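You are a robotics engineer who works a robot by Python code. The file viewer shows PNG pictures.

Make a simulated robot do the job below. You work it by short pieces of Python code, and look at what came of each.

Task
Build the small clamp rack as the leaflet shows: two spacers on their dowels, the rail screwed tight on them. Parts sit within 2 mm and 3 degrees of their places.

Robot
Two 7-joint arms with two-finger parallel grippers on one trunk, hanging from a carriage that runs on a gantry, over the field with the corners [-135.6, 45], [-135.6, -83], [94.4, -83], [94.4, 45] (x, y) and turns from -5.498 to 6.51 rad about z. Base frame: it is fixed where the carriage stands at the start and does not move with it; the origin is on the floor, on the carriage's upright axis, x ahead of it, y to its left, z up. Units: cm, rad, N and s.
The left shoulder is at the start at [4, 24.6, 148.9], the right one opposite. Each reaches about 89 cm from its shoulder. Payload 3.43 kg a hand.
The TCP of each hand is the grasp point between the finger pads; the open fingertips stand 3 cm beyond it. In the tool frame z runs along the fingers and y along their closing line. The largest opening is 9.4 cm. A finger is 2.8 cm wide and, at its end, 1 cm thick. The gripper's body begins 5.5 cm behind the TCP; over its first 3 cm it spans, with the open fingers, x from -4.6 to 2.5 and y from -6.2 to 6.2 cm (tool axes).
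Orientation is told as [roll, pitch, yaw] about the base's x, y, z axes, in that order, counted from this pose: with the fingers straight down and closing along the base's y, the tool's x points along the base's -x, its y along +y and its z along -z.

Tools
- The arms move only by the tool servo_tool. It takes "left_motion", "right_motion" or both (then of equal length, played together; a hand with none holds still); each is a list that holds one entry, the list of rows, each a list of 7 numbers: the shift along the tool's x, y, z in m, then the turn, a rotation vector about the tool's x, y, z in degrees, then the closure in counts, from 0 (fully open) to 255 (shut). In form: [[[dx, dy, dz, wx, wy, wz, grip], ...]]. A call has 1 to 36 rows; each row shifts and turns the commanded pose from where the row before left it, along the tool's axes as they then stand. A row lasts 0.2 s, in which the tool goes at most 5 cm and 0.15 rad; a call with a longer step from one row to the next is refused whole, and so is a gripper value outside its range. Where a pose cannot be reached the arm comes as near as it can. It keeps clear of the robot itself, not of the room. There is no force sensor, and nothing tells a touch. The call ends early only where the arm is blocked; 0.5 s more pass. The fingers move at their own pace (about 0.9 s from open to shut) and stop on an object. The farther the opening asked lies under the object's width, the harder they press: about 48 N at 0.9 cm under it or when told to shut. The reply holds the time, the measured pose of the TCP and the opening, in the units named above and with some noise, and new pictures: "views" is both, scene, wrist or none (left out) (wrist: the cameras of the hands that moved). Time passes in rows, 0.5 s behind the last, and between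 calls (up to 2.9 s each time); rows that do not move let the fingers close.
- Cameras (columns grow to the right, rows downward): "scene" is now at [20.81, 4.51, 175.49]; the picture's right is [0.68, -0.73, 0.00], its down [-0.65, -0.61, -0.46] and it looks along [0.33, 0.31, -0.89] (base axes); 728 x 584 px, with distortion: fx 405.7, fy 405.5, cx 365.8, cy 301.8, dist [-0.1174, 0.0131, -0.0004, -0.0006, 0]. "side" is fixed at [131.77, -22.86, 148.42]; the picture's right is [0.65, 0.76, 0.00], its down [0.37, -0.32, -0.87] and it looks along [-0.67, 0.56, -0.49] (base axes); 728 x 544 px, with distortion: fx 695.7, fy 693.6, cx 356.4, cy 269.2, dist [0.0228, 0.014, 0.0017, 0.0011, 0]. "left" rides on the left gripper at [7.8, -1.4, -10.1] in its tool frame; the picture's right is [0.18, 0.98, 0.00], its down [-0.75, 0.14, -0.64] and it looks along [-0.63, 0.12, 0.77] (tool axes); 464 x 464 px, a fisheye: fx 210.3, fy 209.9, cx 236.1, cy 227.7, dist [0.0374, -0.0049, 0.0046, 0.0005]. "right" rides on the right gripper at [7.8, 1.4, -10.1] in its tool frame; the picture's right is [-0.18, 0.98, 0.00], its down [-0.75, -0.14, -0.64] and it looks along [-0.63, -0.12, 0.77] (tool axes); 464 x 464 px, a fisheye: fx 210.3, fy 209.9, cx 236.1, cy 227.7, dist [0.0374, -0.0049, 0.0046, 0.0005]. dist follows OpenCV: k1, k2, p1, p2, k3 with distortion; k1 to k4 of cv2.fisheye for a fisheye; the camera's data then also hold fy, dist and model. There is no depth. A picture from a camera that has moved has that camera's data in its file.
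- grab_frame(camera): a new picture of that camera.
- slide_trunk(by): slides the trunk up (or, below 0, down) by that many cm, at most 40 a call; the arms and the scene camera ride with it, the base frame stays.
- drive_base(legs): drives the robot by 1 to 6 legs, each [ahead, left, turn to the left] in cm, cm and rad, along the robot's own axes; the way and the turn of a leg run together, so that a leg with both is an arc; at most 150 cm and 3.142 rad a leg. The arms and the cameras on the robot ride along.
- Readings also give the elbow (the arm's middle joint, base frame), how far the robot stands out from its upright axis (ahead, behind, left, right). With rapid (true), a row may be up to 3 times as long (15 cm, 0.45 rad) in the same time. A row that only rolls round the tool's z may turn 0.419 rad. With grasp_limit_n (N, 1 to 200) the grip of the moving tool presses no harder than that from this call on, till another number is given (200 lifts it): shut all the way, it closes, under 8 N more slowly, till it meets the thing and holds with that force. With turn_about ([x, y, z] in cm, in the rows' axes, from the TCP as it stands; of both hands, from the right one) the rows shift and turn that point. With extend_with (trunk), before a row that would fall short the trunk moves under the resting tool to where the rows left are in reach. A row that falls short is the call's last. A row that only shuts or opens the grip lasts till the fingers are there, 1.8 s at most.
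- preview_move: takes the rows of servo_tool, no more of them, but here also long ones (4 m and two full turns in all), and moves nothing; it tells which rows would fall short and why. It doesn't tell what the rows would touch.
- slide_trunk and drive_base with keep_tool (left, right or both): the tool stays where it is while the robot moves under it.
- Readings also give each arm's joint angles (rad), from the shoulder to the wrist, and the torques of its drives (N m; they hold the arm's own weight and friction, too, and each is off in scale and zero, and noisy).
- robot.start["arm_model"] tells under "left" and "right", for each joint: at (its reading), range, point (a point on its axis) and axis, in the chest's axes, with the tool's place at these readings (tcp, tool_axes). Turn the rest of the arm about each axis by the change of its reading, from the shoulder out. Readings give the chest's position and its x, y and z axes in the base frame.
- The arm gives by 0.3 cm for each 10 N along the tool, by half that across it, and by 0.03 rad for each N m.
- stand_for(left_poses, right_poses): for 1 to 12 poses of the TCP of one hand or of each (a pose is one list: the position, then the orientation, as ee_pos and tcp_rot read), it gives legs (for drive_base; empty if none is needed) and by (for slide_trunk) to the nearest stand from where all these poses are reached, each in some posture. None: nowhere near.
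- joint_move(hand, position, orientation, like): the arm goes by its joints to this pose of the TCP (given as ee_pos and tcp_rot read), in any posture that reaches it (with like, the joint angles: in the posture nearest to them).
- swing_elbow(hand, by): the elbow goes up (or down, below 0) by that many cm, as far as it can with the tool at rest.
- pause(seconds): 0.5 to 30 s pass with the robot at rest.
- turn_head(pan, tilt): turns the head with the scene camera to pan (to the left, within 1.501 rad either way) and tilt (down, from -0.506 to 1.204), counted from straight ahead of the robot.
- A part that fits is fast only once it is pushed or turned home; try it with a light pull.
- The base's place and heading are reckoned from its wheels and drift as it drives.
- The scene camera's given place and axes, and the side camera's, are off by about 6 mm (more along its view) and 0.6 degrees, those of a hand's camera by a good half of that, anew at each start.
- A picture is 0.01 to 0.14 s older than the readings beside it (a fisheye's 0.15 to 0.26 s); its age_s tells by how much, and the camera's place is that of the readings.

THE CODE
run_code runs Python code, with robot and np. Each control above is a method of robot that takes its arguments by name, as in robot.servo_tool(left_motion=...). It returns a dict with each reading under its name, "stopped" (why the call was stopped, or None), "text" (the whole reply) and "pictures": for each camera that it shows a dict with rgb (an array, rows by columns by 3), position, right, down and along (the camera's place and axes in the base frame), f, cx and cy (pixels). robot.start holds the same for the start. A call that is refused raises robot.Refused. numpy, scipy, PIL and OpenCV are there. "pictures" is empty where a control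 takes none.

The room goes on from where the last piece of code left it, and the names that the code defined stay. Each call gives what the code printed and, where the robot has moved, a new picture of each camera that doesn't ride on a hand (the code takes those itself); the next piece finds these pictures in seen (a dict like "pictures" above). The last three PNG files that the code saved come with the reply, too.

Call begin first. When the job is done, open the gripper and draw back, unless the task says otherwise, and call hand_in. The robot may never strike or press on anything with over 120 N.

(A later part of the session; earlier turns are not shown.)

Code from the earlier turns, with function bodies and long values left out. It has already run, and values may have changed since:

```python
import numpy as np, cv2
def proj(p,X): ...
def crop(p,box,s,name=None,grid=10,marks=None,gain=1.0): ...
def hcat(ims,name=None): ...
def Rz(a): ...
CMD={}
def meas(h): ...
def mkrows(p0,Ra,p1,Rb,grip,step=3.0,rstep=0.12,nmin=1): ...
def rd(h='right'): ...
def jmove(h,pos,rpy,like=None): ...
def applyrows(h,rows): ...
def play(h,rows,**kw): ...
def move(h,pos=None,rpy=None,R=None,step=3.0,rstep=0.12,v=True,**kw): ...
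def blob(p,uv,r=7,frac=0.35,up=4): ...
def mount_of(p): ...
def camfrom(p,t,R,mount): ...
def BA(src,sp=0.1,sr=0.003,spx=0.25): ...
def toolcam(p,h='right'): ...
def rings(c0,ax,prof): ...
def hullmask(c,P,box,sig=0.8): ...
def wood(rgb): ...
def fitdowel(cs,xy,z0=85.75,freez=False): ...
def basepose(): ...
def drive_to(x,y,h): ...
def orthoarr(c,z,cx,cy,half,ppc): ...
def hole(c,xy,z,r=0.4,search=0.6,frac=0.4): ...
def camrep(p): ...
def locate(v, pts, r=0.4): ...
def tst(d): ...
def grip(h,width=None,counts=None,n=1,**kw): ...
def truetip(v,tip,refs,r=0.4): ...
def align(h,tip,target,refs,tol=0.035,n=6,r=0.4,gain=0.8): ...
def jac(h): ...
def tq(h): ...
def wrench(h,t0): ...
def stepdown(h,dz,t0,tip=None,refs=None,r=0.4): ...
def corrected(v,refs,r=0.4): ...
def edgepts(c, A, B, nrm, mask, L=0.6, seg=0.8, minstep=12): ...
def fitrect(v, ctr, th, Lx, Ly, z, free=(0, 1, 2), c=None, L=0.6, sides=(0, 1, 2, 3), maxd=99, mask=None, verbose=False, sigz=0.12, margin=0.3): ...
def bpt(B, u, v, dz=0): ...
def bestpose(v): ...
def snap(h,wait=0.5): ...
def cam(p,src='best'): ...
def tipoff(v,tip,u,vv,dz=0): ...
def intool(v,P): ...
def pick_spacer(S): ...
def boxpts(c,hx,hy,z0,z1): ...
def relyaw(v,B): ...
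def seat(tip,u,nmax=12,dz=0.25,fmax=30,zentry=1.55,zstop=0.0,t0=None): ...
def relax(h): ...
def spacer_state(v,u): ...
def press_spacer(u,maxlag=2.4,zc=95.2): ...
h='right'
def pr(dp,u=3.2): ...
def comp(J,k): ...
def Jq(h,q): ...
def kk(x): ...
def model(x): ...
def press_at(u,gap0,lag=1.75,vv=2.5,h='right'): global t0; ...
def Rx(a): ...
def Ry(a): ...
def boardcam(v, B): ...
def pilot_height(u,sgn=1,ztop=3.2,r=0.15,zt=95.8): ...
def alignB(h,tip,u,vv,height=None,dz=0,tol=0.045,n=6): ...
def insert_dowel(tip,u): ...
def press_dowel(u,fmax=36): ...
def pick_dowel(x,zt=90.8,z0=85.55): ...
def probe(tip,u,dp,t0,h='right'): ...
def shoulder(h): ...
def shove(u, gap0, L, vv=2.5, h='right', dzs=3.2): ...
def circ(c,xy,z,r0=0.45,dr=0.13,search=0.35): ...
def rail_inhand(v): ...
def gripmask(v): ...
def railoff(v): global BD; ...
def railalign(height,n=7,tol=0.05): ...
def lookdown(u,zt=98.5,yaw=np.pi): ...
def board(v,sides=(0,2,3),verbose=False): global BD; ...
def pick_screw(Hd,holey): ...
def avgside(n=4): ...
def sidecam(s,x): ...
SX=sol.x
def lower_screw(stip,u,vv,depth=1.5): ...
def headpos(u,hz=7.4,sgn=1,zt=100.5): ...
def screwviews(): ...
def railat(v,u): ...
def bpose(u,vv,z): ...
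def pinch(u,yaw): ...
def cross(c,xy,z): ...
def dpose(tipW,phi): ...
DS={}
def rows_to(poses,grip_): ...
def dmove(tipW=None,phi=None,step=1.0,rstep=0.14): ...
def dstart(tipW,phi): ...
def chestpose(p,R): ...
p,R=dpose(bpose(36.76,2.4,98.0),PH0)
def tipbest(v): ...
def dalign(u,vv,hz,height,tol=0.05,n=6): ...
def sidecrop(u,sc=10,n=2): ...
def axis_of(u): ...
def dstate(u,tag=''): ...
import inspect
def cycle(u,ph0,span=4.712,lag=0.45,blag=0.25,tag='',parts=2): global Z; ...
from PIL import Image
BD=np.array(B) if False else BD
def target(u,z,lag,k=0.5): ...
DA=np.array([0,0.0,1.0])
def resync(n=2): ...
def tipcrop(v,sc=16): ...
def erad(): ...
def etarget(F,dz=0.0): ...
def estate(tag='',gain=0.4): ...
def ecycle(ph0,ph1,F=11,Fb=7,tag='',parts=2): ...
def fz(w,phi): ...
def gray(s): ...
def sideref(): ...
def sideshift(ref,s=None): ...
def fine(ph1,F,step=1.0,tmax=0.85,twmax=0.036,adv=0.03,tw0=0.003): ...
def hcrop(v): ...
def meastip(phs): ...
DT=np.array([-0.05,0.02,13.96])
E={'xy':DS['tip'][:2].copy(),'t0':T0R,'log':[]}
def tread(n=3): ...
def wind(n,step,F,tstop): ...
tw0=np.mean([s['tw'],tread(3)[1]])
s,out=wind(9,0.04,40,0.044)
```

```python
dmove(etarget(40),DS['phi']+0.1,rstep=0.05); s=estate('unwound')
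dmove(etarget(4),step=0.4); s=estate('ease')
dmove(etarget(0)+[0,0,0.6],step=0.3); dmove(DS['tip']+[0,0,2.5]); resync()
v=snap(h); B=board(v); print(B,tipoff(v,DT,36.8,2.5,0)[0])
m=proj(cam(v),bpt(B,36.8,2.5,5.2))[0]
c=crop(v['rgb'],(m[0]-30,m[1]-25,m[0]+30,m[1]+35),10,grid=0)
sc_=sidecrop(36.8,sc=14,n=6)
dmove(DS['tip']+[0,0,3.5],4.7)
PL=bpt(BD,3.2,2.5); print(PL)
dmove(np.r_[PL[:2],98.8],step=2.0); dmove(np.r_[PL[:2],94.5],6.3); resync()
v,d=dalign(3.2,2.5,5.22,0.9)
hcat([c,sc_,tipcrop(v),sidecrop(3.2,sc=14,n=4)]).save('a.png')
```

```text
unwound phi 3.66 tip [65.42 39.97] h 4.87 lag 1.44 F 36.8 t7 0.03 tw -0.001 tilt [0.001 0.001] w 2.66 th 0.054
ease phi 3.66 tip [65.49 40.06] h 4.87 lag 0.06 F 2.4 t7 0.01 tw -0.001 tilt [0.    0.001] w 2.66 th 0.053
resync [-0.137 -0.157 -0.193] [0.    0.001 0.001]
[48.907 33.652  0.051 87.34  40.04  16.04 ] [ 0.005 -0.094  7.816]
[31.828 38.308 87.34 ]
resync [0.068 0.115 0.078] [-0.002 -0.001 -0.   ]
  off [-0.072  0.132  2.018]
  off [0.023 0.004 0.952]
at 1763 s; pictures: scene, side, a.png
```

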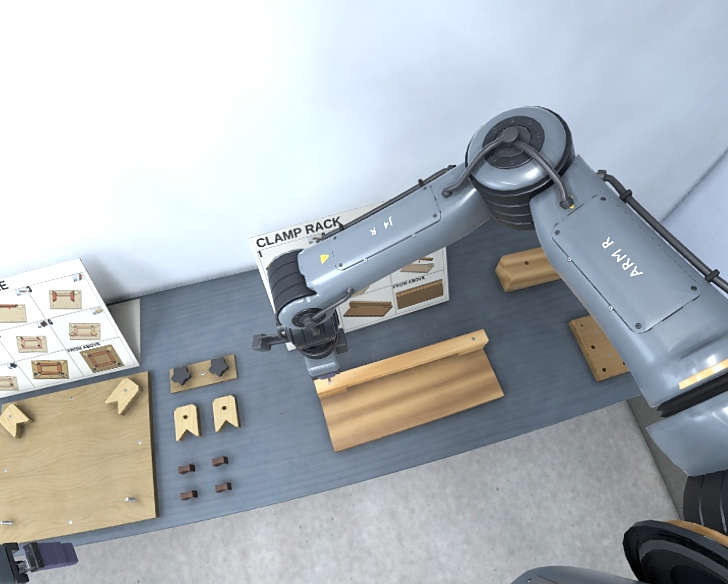

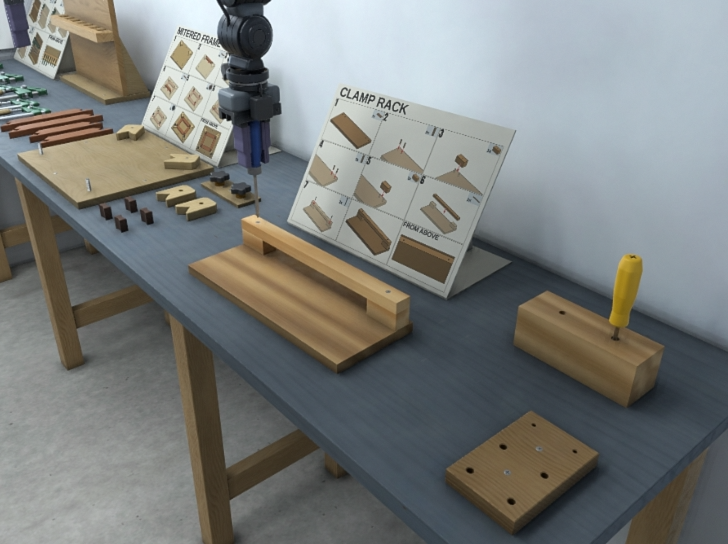

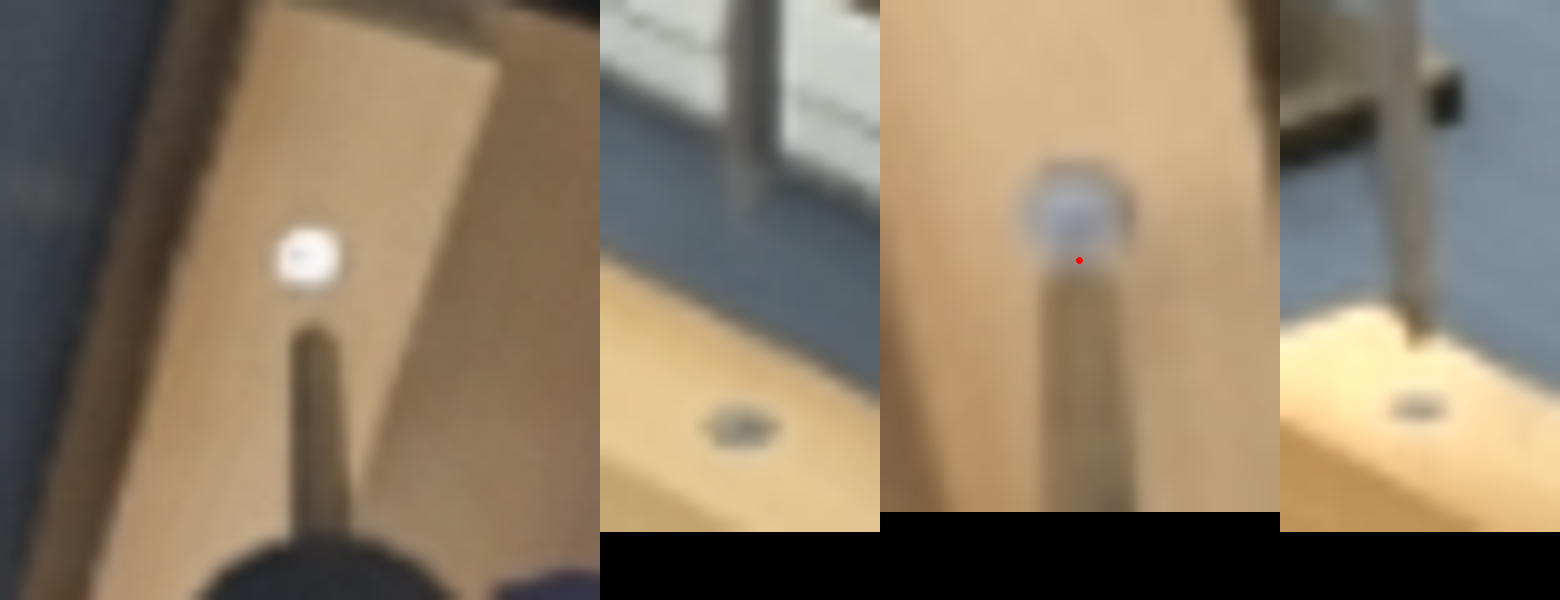

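```python
for ph in (5.5,6.3,5.5,6.3,6.0):
    dmove(None,ph); v=snap(h); print(v['q'])
resync(); v,d=dalign(3.2,2.5,5.22,0.3)
T0L2=np.mean([snap(h)['tq'] for i in range(4)],0); FZ0={0:0.0,10:0.0}
for i in range(8):
    dmove(DS['tip']-[0,0,0.15]); v=snap(h); d,B=tipoff(v,DT,3.2,2.5,0); w=wrench(h,T0L2); T=tipbest(v)
    print(i,d,'lag %.2f'%(T[2]-DS['tip'][2]),np.round(w,2),np.round((v['best'][1]@DA)[:2],3))
    if fz(w,DS['phi'])>4: break
LOGR=E['log']
E={'xy':DS['tip'][:2].copy(),'t0':T0L2,'log':[]}; E['xy']=E['xy']+0.3*0.2*erad()[:2]
s=estate('start'); i1=tipcrop(s['v'])
for F in (10,20,30,40):
    dmove(etarget(F),step=0.2); s=estate('press')
REF=sideref(); tw0=np.mean([s['tw'],tread(3)[1]]); print('tw0',tw0)
hcat([i1,tipcrop(s['v']),sidecrop(3.2,sc=14,n=4)]).save('a.png')
```

```text
[ 1.421  0.356 -1.979  1.562 -1.107 -0.134 -0.808]
[ 1.506  0.311 -2.108  1.578 -1.016 -0.063 -1.546]
[ 1.421  0.353 -1.977  1.56  -1.11  -0.134 -0.81 ]
[ 1.503  0.309 -2.107  1.58  -1.018 -0.068 -1.543]
[ 1.466  0.33  -2.049  1.571 -1.061 -0.096 -1.276]
resync [-0.099 -0.155  0.007] [-0.001 -0.001  0.003]
  off [ 0.03  -0.093  0.907]
  off [0.078 0.025 0.275]
  off [ 0.035 -0.012  0.275]
0 [-0.003  0.085  5.406] lag 0.04 [ 0.12 -0.24  0.09  0.09  0.06 -0.02] [ 0.001 -0.001]
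1 [0.047 0.012 5.119] lag -0.10 [-0.1  -0.05  0.22  0.01 -0.04 -0.  ] [ 0.001 -0.001]
2 [0.024 0.009 5.158] lag 0.09 [-1.82  1.35 -2.75 -0.01 -0.18 -0.06] [ 0.006 -0.005]
3 [0.069 0.016 5.159] lag 0.24 [-1.14  0.75 -6.32  0.14  0.1  -0.01] [ 0.006 -0.006]
start phi 6.00 tip [31.95 38.19] h 5.16 lag 0.24 F 6.2 t7 -0.01 tw 0.006 tilt [ 0.006 -0.006] w 2.71 th 0.056
press phi 6.00 tip [31.95 38.19] h 5.16 lag 0.40 F 10.2 t7 0.04 tw 0.006 tilt [ 0.008 -0.004] w 2.71 th 0.055
press phi 6.00 tip [31.91 38.27] h 5.08 lag 0.73 F 19.1 t7 0.02 tw 0.003 tilt [ 0.001 -0.002] w 2.71 th 0.051
press phi 6.00 tip [31.91 38.24] h 5.16 lag 1.27 F 30.2 t7 -0.01 tw 0.003 tilt [ 0.    -0.001] w 2.71 th 0.051
press phi 6.00 tip [31.9  38.25] h 5.16 lag 1.68 F 36.7 t7 0.03 tw 0.003 tilt [-0.    -0.001] w 2.71 th 0.053
tw0 0.003224743604171714
at 1790 s; pictures: scene, side, a.png
```

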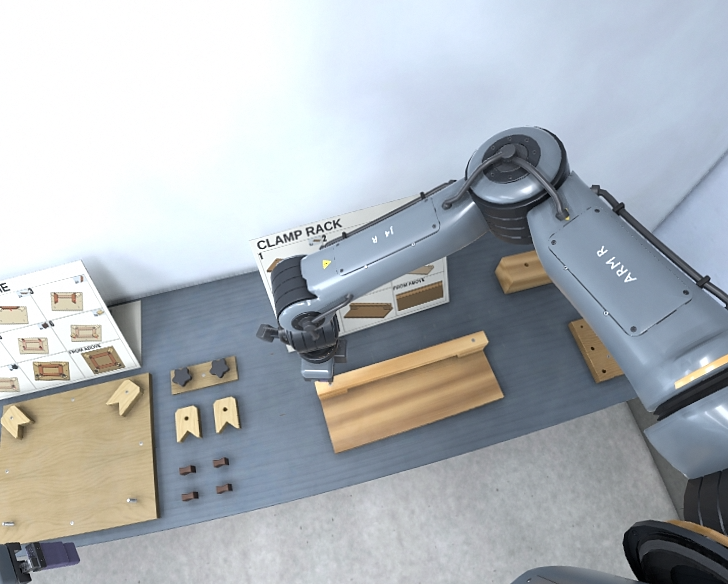

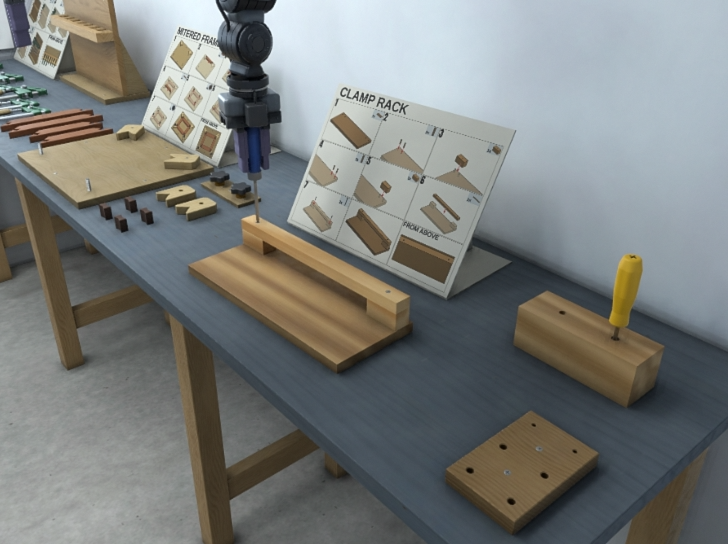

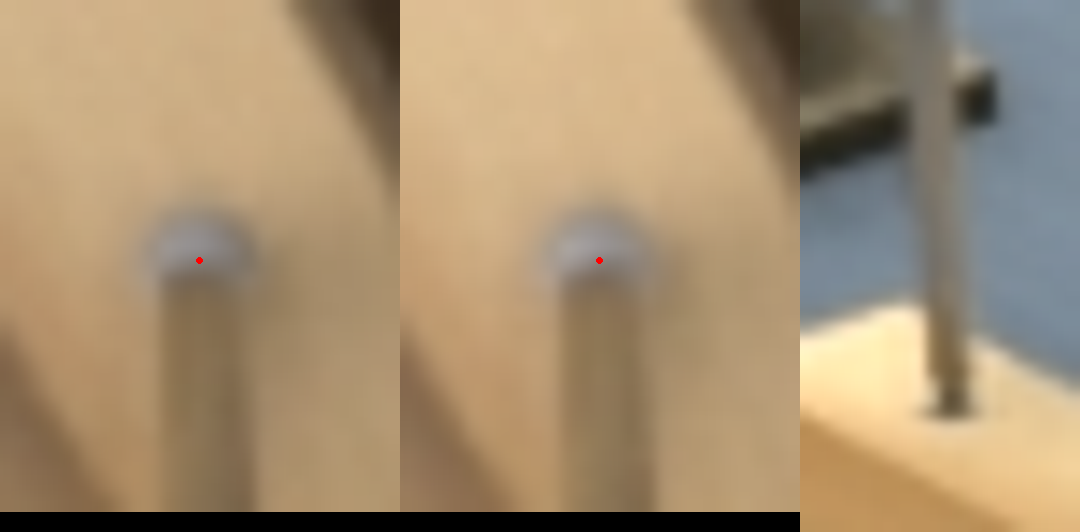

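```python
dmove(etarget(14),step=0.4); s=estate('ease')
for k in range(20):
    dmove(etarget(14),DS['phi']-0.08,rstep=0.05); s=estate('seek',gain=0.25)
    if s['T'][2]-87.34<5.0 or s['t7']>0.3: break
print(sideshift(REF))
hcat([tipcrop(s['v']),sidecrop(3.2,sc=14,n=4)]).save('a.png')
```

```text
ease phi 6.00 tip [31.9  38.25] h 5.16 lag 0.73 F 14.1 t7 -0.02 tw 0.003 tilt [-0.    -0.001] w 2.71 th 0.053
seek phi 5.92 tip [31.86 38.26] h 5.20 lag 0.77 F 14.3 t7 0.02 tw 0.002 tilt [-0.001  0.001] w 2.71 th 0.054
seek phi 5.84 tip [31.85 38.22] h 5.07 lag 0.62 F 14.6 t7 0.01 tw 0.006 tilt [-0.005  0.005] w 2.71 th 0.054
seek phi 5.76 tip [31.99 38.29] h 5.20 lag 0.72 F 13.5 t7 -0.01 tw 0.001 tilt [0.002 0.001] w 2.71 th 0.051
seek phi 5.68 tip [31.99 38.32] h 5.16 lag 0.71 F 16.3 t7 -0.02 tw 0.001 tilt [0.003 0.   ] w 2.71 th 0.051
seek phi 5.60 tip [31.94 38.23] h 5.16 lag 0.61 F 13.8 t7 0.02 tw 0.003 tilt [ 0.001 -0.001] w 2.71 th 0.046
seek phi 5.52 tip [31.99 38.22] h 5.21 lag 0.67 F 12.7 t7 -0.04 tw 0.002 tilt [-0.    -0.001] w 2.71 th 0.047
seek phi 5.44 tip [31.93 38.24] h 5.14 lag 0.66 F 15.5 t7 -0.01 tw 0.002 tilt [-0.001 -0.001] w 2.71 th 0.046
seek phi 5.36 tip [31.9  38.37] h 5.15 lag 0.60 F 13.2 t7 -0.01 tw 0.003 tilt [-0.001 -0.001] w 2.71 th 0.047
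seek phi 5.28 tip [31.83 38.31] h 5.13 lag 0.61 F 12.9 t7 -0.02 tw 0.003 tilt [-0.001 -0.   ] w 2.71 th 0.057
seek phi 5.20 tip [32.01 38.25] h 5.14 lag 0.67 F 12.9 t7 0.01 tw 0.003 tilt [-0.     0.002] w 2.71 th 0.085
seek phi 5.12 tip [31.97 38.33] h 5.10 lag 0.68 F 14.6 t7 0.02 tw 0.003 tilt [-0.001 -0.002] w 2.71 th 0.113
seek phi 5.04 tip [31.93 38.32] h 5.15 lag 0.70 F 15.7 t7 0.01 tw 0.006 tilt [ 0.001 -0.007] w 2.71 th 0.057
seek phi 4.96 tip [31.89 38.24] h 4.91 lag 0.40 F 9.5 t7 -0.01 tw 0.001 tilt [-0.    -0.002] w 2.71 th 0.055
[-0.  0.  0. -0.]
at 1806 s; pictures: scene, side, a.png
```

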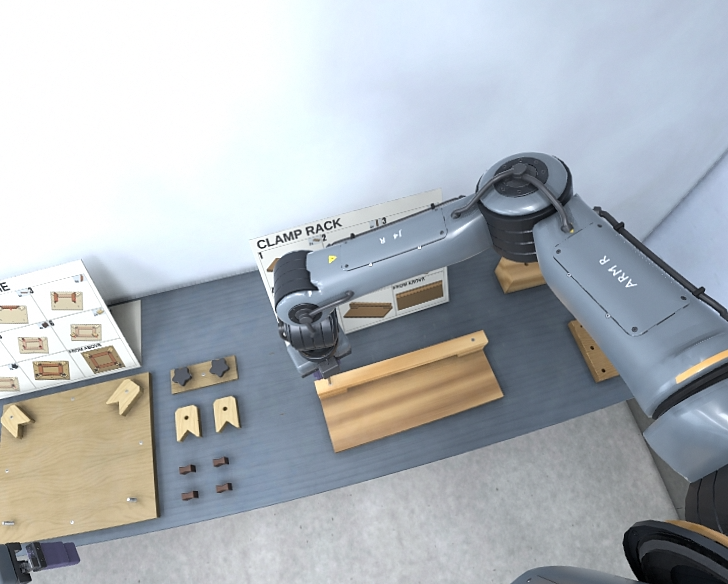

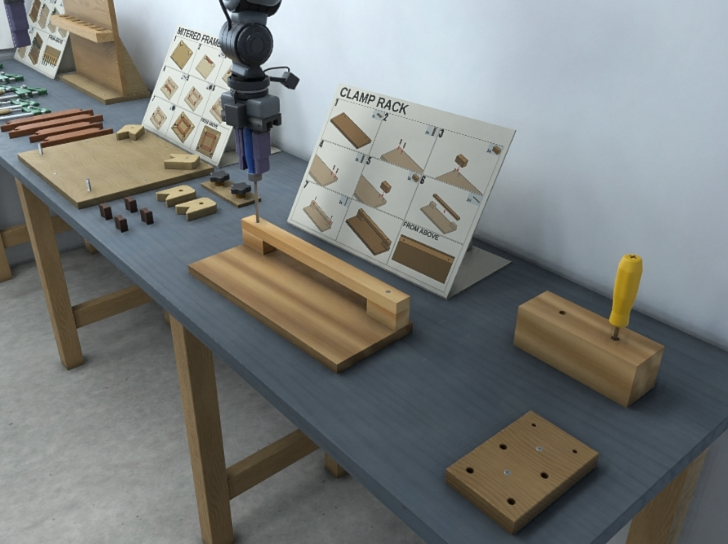

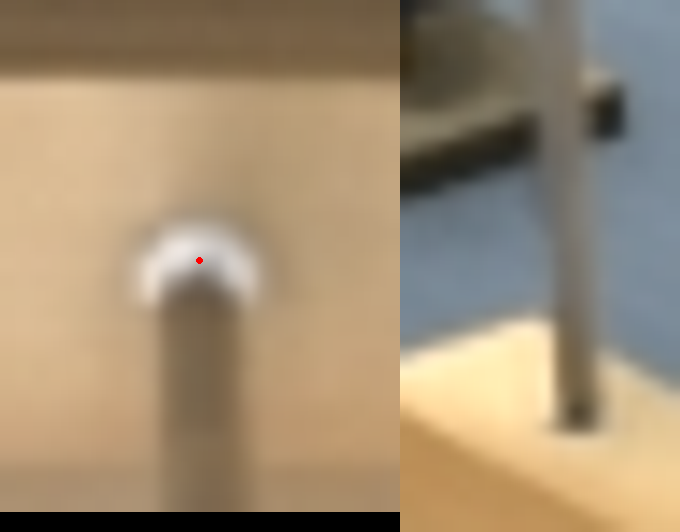

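```python
for F in (20,30,40):
    dmove(etarget(F),step=0.2); s=estate('press')
REF=sideref(); tw0=np.mean([s['tw'],tread(3)[1]]); print('tw0',tw0)
s,out=wind(12,0.04,41,0.045)
```

```text
press phi 4.96 tip [31.96 38.26] h 4.96 lag 0.88 F 21.0 t7 0.03 tw 0.002 tilt [ 0.001 -0.001] w 2.71 th 0.060
press phi 4.96 tip [31.96 38.27] h 4.94 lag 1.24 F 27.5 t7 0.02 tw 0.002 tilt [ 0. -0.] w 2.71 th 0.055
press phi 4.96 tip [31.97 38.26] h 4.94 lag 1.77 F 38.8 t7 0.04 tw 0.002 tilt [0. 0.] w 2.71 th 0.032
tw0 0.001852861570580506
0.06 phi 4.92 tip [31.87 38.23] h 4.97 lag 1.88 F 43.7 t7 0.04 tw 0.006 tilt [ 0.001 -0.006] w 2.71 th 0.039
    t 0.06 0.04 -0.02 twist 0.005 [-0.  0.  0. -0.]
0.01 phi 4.88 tip [31.81 38.3 ] h 4.92 lag 1.72 F 40.6 t7 0.03 tw 0.002 tilt [-0.001 -0.002] w 2.71 th 0.046
    t 0.01 0.03 -0.01 twist -0.000 [-0.  0. -0.  0.]
0.01 phi 4.84 tip [32.02 38.24] h 4.90 lag 1.72 F 40.6 t7 0.03 tw 0.003 tilt [-0.002 -0.001] w 2.71 th 0.049
    t 0.01 0.03 0.01 twist 0.001 [ 0.  0. -0. -0.]
0.00 phi 4.80 tip [31.95 38.25] h 4.89 lag 1.73 F 41.0 t7 0.00 tw 0.001 tilt [-0.001 -0.   ] w 2.71 th 0.048
    t 0.00 0.00 -0.01 twist -0.001 [-0.  0. -0. -0.]
-0.01 phi 4.76 tip [31.94 38.26] h 4.90 lag 1.74 F 40.2 t7 0.04 tw 0.003 tilt [-0.002  0.   ] w 2.71 th 0.040
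    t -0.01 0.04 0.04 twist 0.001 [-0.  0. -0. -0.]
0.01 phi 4.72 tip [31.9  38.26] h 4.88 lag 1.75 F 40.4 t7 -0.04 tw 0.002 tilt [0.001 0.001] w 2.71 th 0.052
    t 0.01 -0.04 0.01 twist -0.000 [-0.  0.  0. -0.]
0.50 phi 4.68 tip [31.92 38.26] h 4.90 lag 1.79 F 39.5 t7 0.49 tw 0.024 tilt [-0.001  0.005] w 2.71 th 0.053
    t 0.50 0.49 0.50 twist 0.022 [ 0.  0. -0. -0.]
1.22 phi 4.64 tip [31.9  38.26] h 4.90 lag 1.86 F 39.6 t7 1.19 tw 0.042 tilt [-0.004  0.006] w 2.71 th 0.050
    t 1.22 1.19 1.22 twist 0.039 [ 0.  0. -0. -0.]
1.35 phi 4.60 tip [31.84 38.27] h 4.94 lag 1.96 F 42.0 t7 0.95 tw 0.039 tilt [0.001 0.   ] w 2.71 th 0.046
    t 1.35 0.95 1.12 twist 0.037 [ 0.  0. -0. -0.]
0.96 phi 4.56 tip [31.85 38.4 ] h 4.91 lag 1.88 F 39.2 t7 1.27 tw 0.047 tilt [-0.002  0.007] w 2.71 th 0.047
    t 0.96 1.27 1.16 twist 0.044 [ 0.  0. -0. -0.]
1.37 phi 4.52 tip [31.89 38.29] h 4.94 lag 1.99 F 42.5 t7 1.01 tw 0.039 tilt [0.    0.001] w 2.68 th 0.049
    t 1.37 1.01 1.43 twist 0.036 [ 0.   0.  -0.1 -0. ]
1.31 phi 4.48 tip [31.94 38.3 ] h 5.01 lag 2.00 F 38.9 t7 1.39 tw 0.045 tilt [ 0.002 -0.001] w 2.68 th 0.047
    t 1.31 1.39 0.87 twist 0.043 [ 0.1 -0.  -0.1 -0. ]
at 1830 s; pictures: scene, side
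```

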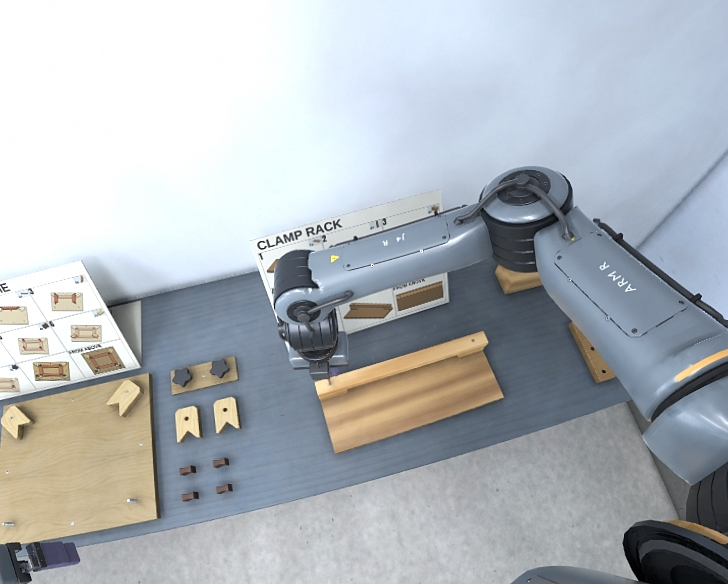

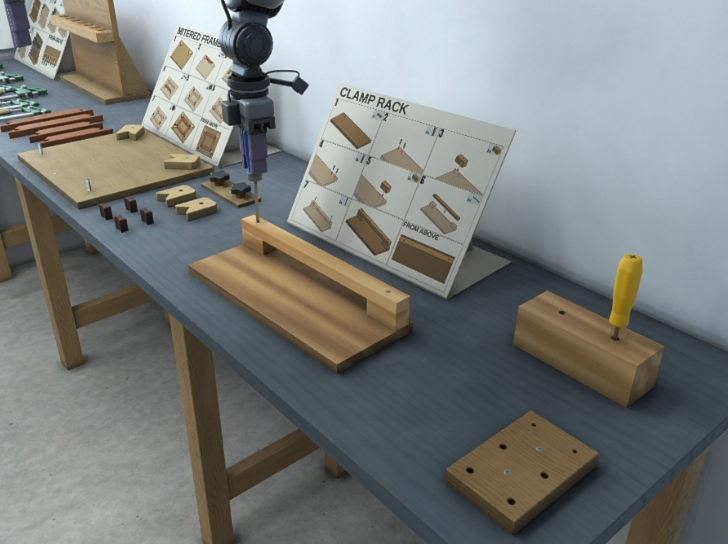

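```python
s,out=wind(8,0.05,42,0.0475)
hcat([tipcrop(s['v']),sidecrop(3.2,sc=14,n=4)]).save('a.png')
```

```text
1.20 phi 4.43 tip [31.97 38.35] h 4.94 lag 2.06 F 42.1 t7 1.13 tw 0.050 tilt [0.001 0.002] w 2.68 th 0.045
    t 1.20 1.13 1.40 twist 0.048 [ 0.1 -0.  -0.  -0. ]
at 1832 s; pictures: scene, side, a.png
```

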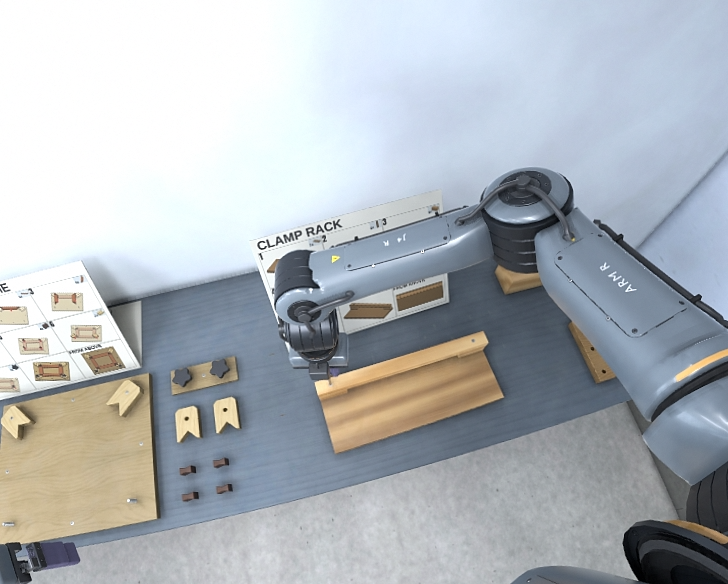

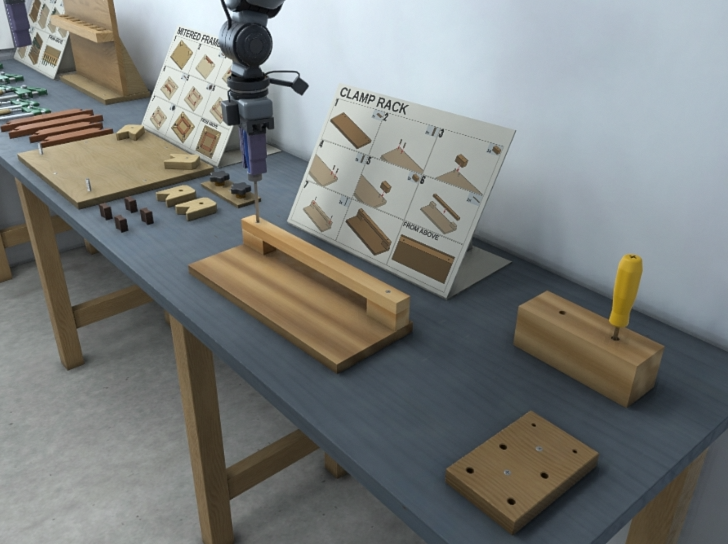

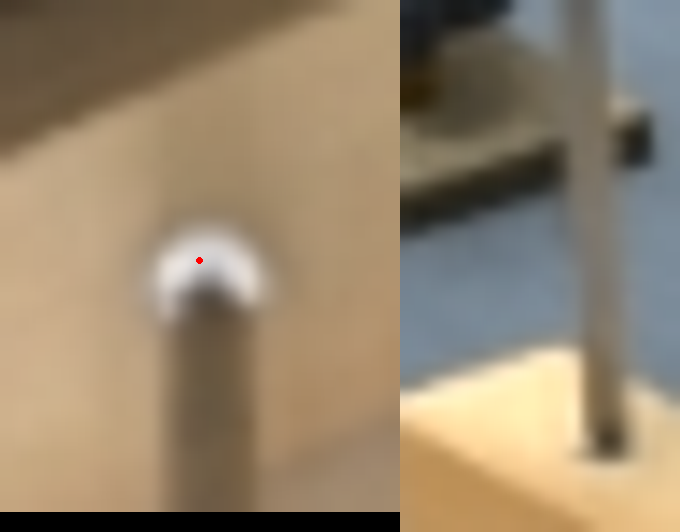

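```python
s,out=wind(4,0.05,43,0.052)
dmove(etarget(40),DS['phi']+0.1,rstep=0.05); s=estate('unwound')
dmove(etarget(4),step=0.4); s=estate('ease')
dmove(etarget(0)+[0,0,0.6],step=0.3); dmove(DS['tip']+[0,0,2.5]); resync()
v=snap(h); print(sideshift(REF))
hcat([tipcrop(v),sidecrop(3.2,sc=14,n=6),sidecrop(36.8,sc=14,n=6),hcrop(v)]).save('a.png')
```

```text
1.08 phi 4.38 tip [31.87 38.31] h 4.90 lag 2.05 F 43.7 t7 1.41 tw 0.045 tilt [-0.003 -0.001] w 2.69 th 0.050
    t 1.08 1.41 1.38 twist 0.043 [ 0.1 -0.  -0.1 -0. ]
1.54 phi 4.33 tip [31.82 38.35] h 4.94 lag 2.06 F 43.9 t7 1.37 tw 0.051 tilt [-0.002  0.   ] w 2.69 th 0.047
    t 1.54 1.37 1.43 twist 0.049 [ 0.1 -0.  -0.1 -0. ]
1.61 phi 4.28 tip [31.94 38.38] h 4.89 lag 1.98 F 45.0 t7 1.44 tw 0.053 tilt [0.001 0.003] w 2.69 th 0.049
    t 1.61 1.44 1.48 twist 0.049 [ 0.1 -0.  -0.1  0. ]
1.46 phi 4.23 tip [31.83 38.35] h 4.91 lag 1.91 F 41.4 t7 1.44 tw 0.055 tilt [0.001 0.003] w 2.70 th 0.048
    t 1.46 1.44 1.29 twist 0.053 [ 0.1 -0.  -0.1 -0. ]
unwound phi 4.33 tip [31.97 38.3 ] h 4.91 lag 1.85 F 40.0 t7 0.00 tw 0.001 tilt [ 0.001 -0.002] w 2.70 th 0.047
ease phi 4.33 tip [31.94 38.34] h 4.92 lag 0.35 F 5.8 t7 -0.02 tw 0.001 tilt [-0.  0.] w 2.70 th 0.048
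resync [-0.049  0.027 -0.003] [-0.003 -0.     0.   ]
[ 0.1 -0.  -0.1  0. ]
at 1844 s; pictures: scene, side, a.png
```

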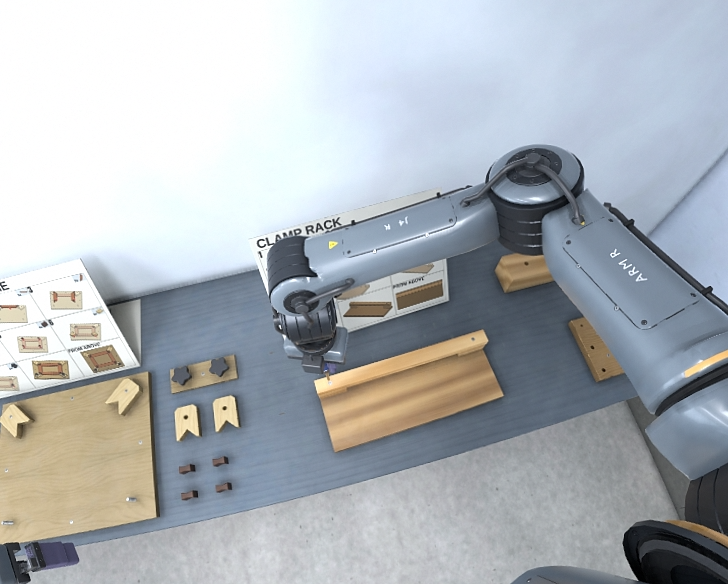

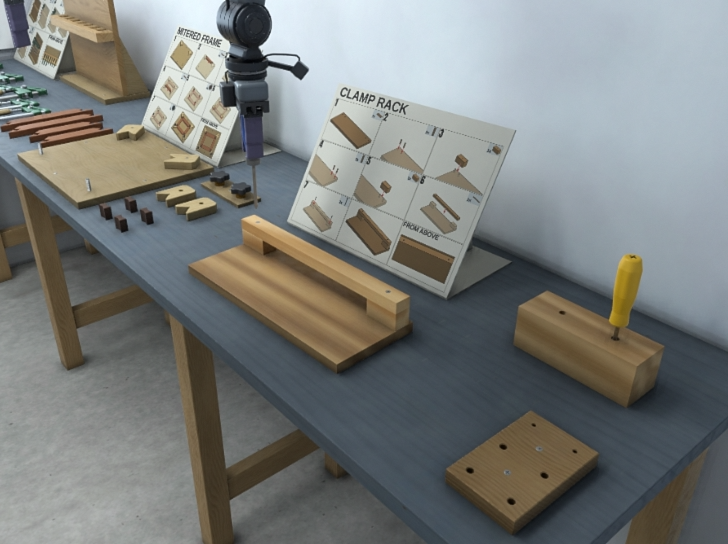

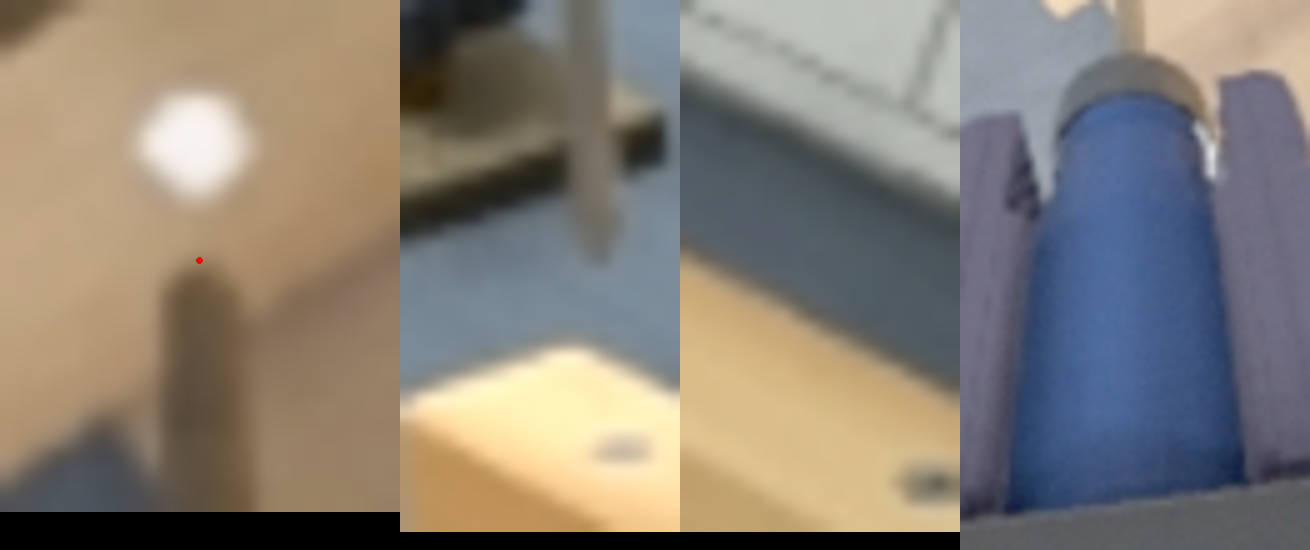

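```python
BD[:]=[48.907,33.652,0.051,87.34,40.04,16.04] if isinstance(BD,np.ndarray) else BD
dmove(np.r_[DS['tip'][:2],100.0])
dmove(np.r_[65.5,39.5,100.0],np.pi,step=2.0)
dmove(np.r_[86.05,45.0,100.0],step=2.0)
dmove(np.r_[86.05,55.3,97.0],step=1.5)
resync(); v=snap(h); print(tipbest(v),v['q'])
Image.fromarray(v['rgb']).resize((928,928),Image.LANCZOS).save('a.png')
```

```text
resync [0.122 0.175 0.006] [ 0.001 -0.001  0.002]
[86.198 55.479 97.006] [ 1.326  1.159 -1.81   0.887 -1.143  0.204  0.129]
at 1856 s; pictures: scene, side, a.png
```

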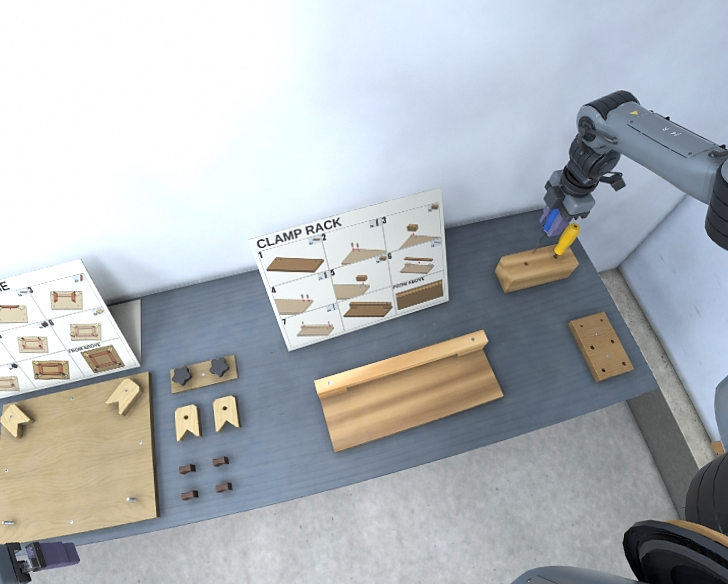

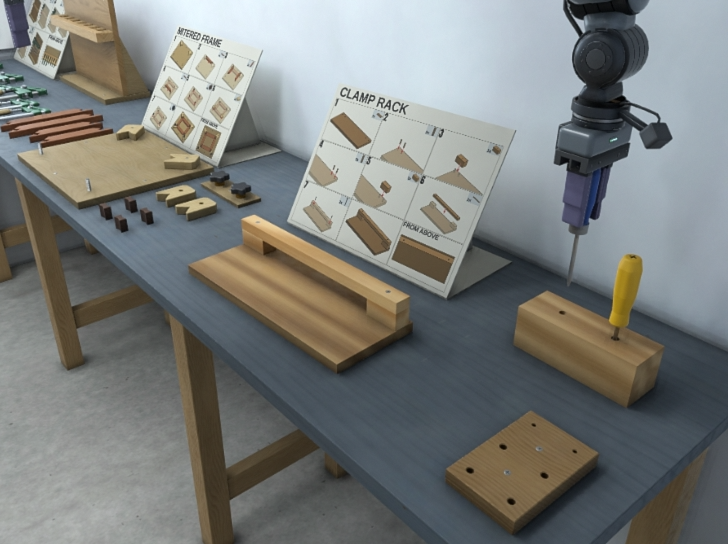

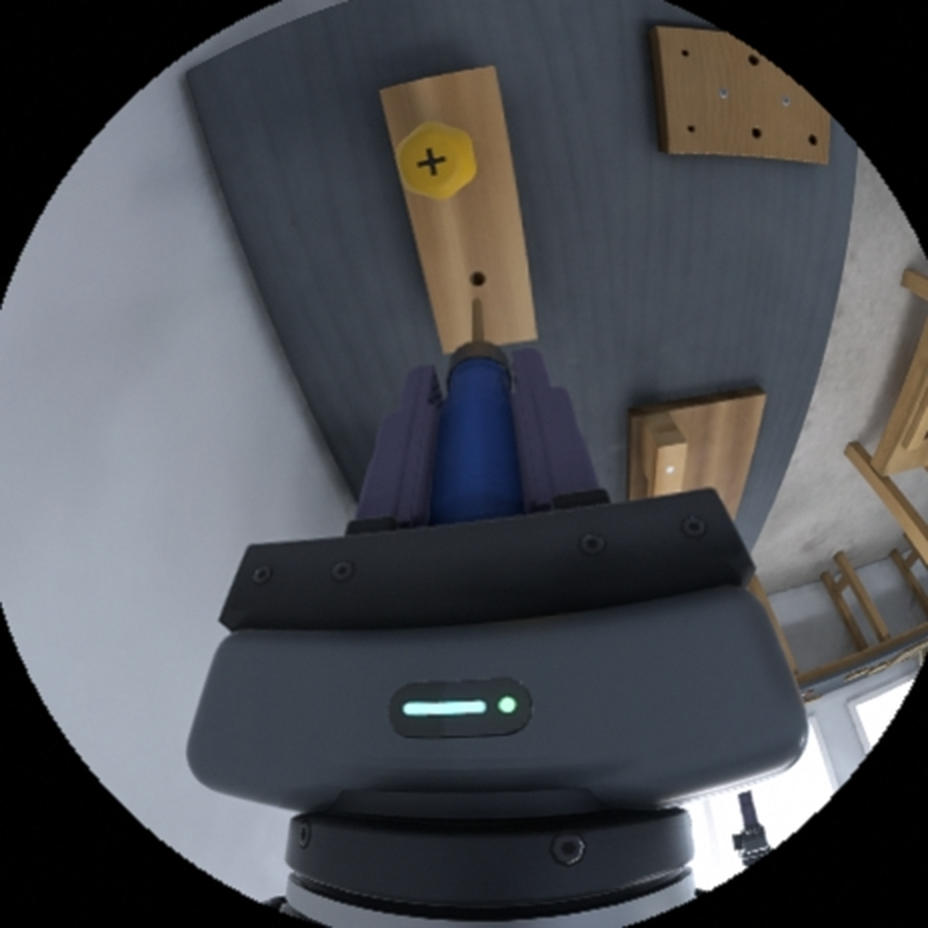

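```python
def holeoff(v):
    c=cam(v); H=hole(c,(86.05,55.3),92.7,r=0.5,search=0.5)
    # hole as a ray in the tool frame, cut with the block top
    tc=toolcam(v); px=proj(c,np.r_[H[:2],92.7])[0]
    T=tipbest(v); t,R=v['best']
    f=lambda xy: proj(tc,R.T@(np.r_[xy,92.7]-t))[0]-px
    from scipy.optimize import least_squares
    xy=least_squares(f,H[:2]).x
    return T-np.r_[xy,92.7],H
for zt in (95.0,94.3,94.3):
    v=snap(h); d,H=holeoff(v); print(d,H)
    dmove(np.r_[DS['tip'][:2]-0.8*d[:2],DS['tip'][2]+(zt-tipbest(v)[2])])
v=snap(h); d,H=holeoff(v); print(d,H)
s=avgside(4); cs=sidecam(s,SX); m=proj(cs,np.r_[86.05,55.3,93.4])[0]
hcat([tipcrop(v),crop(s,(m[0]-14,m[1]-22,m[0]+14,m[1]+14),14,grid=0,gain=1.2)]).save('a.png')
```

```text
[0.051 0.111 4.306] [86.142 55.368  1.012]
[ 0.046 -0.074  2.35 ] [86.104 55.606  1.039]
[0.061 0.043 1.517] [86.099 55.46   1.069]
[-0.037  0.043  1.657] [86.081 55.513  1.014]
at 1860 s; pictures: scene, side, a.png
```

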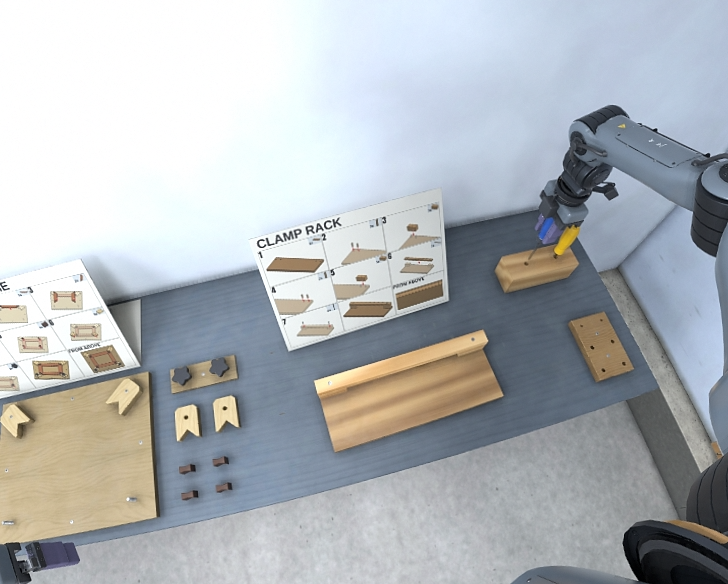

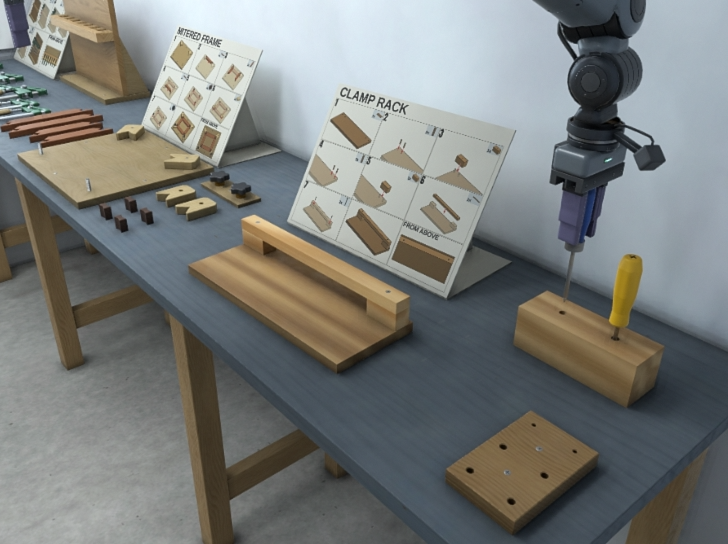

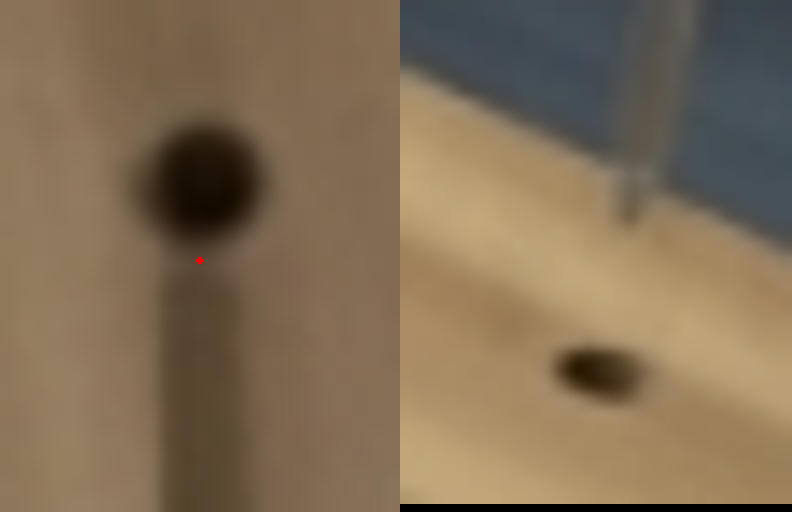

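```python
t0=np.mean([snap(h)['tq'] for i in range(3)],0)
for zt in (93.0,92.2,91.0,89.5,88.0,87.0,86.65,86.45,86.3,86.15):
    v=snap(h); dz=zt-tipbest(v)[2] if zt>86.9 else -0.2
    if zt==86.65: t0=np.mean([snap(h)['tq'] for i in range(2)],0); dz=-0.35
    dmove(DS['tip']+[0,0,dz],step=0.6); v=snap(h); w=wrench(h,t0); ax=v['best'][1]@DA
    print(zt,np.round(tipbest(v),2),np.round(tipbest(v)-DS['tip'],2),np.round(w[:3],1),np.round(ax[:2],3))
    if zt>86.9:
        if w[2]<-6 or np.abs(ax[:2]).max()>0.015: print('contact'); break
        t0=v['tq']
    elif w[2]<-2.5: print('bottom'); break
Image.fromarray(v['rgb']).resize((928,928),Image.LANCZOS).save('a.png')
```

```text
93.0 [85.98 55.46 93.02] [-0.06  0.05  0.04] [ 0.6 -0.8  0.5] [0.002 0.001]
92.2 [85.94 55.41 92.04] [-0.11 -0.   -0.12] [ 0.4 -0.6  0.4] [0.002 0.001]
91.0 [86.08 55.43 91.16] [0.03 0.02 0.06] [ 0.5 -0.3  0.7] [0.002 0.001]
89.5 [86.03 55.57 89.48] [-0.01  0.16  0.05] [-0.2  1.6 -2.3] [0.01  0.001]
88.0 [86.04 55.56 88.09] [-0.01  0.15  0.12] [ 1.2 -0.5 -0.2] [0.006 0.002]
87.0 [85.98 55.31 86.96] [-0.07 -0.1   0.08] [1.9 2.6 0.2] [0.003 0.001]
86.65 [85.99 55.46 86.49] [-0.05  0.05 -0.04] [0.6 0.2 0.5] [0.003 0.001]
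86.45 [86.06 55.45 86.32] [ 0.02  0.04 -0.02] [-0.1  1.9 -1. ] [0.009 0.002]
86.3 [85.98 55.42 86.14] [-0.07  0.01  0.  ] [ 1.1 -0.1 -1.5] [0.002 0.   ]
86.15 [85.95 55.42 86.17] [-0.09  0.01  0.23] [ 1.4  0.7 -5.2] [0.002 0.   ]
bottom
at 1880 s; pictures: scene, side, a.png
```

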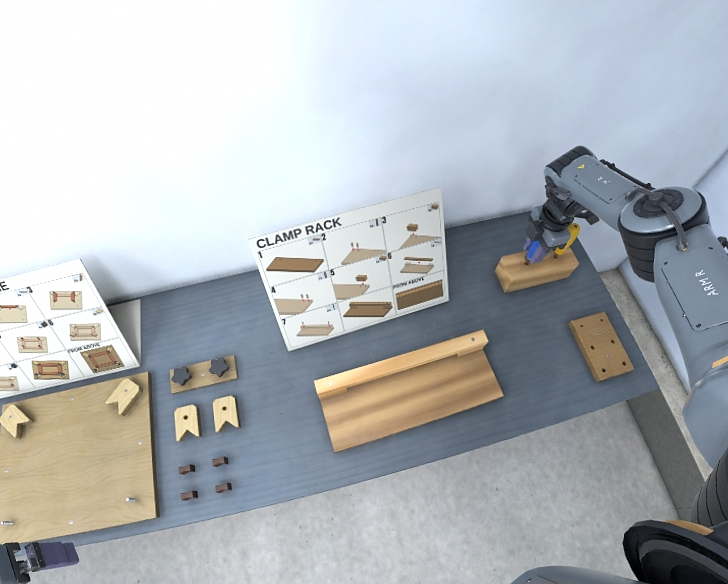

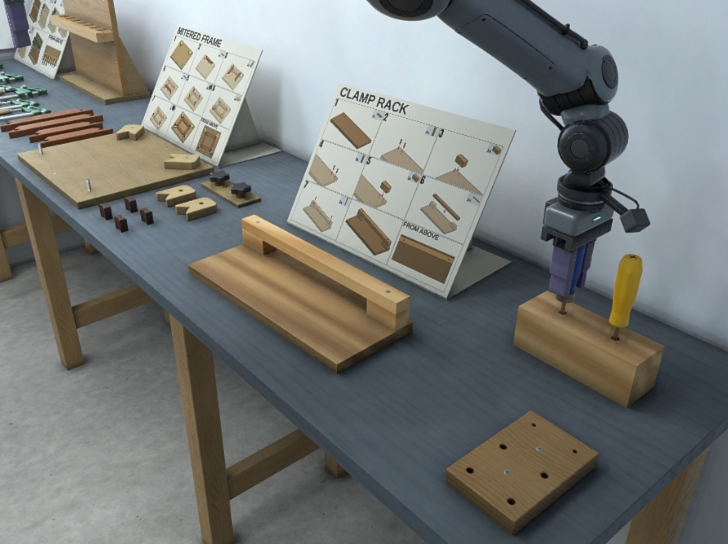

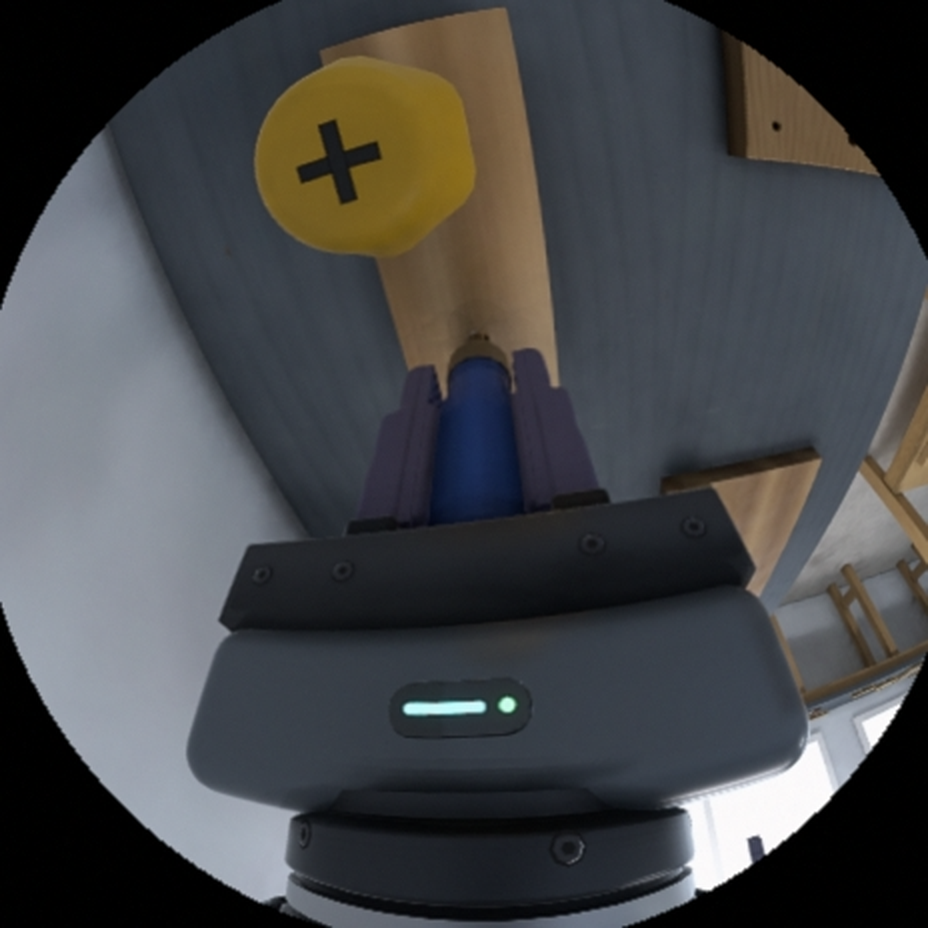

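```python
dmove(DS['tip']+[0,0,0.15])
grip(h,6.6); robot.pause(seconds=1.0); HELD=[]
v=snap(h); i1=Image.fromarray(v['rgb']).resize((700,700),Image.LANCZOS)
p,R=CMD[h]; move(h,p+[0,0,13.0],R=R,step=1.0)
v=snap(h); hcat([i1,Image.fromarray(v['rgb']).resize((700,700),Image.LANCZOS)]).save('a.png')
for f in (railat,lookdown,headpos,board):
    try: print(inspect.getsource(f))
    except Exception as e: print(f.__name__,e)
```

```text
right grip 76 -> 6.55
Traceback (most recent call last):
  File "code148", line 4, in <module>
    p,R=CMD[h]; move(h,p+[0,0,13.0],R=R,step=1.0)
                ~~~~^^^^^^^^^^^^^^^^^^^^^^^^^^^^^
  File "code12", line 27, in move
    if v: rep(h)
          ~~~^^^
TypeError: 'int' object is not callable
at 1886 s; pictures: scene, side
```

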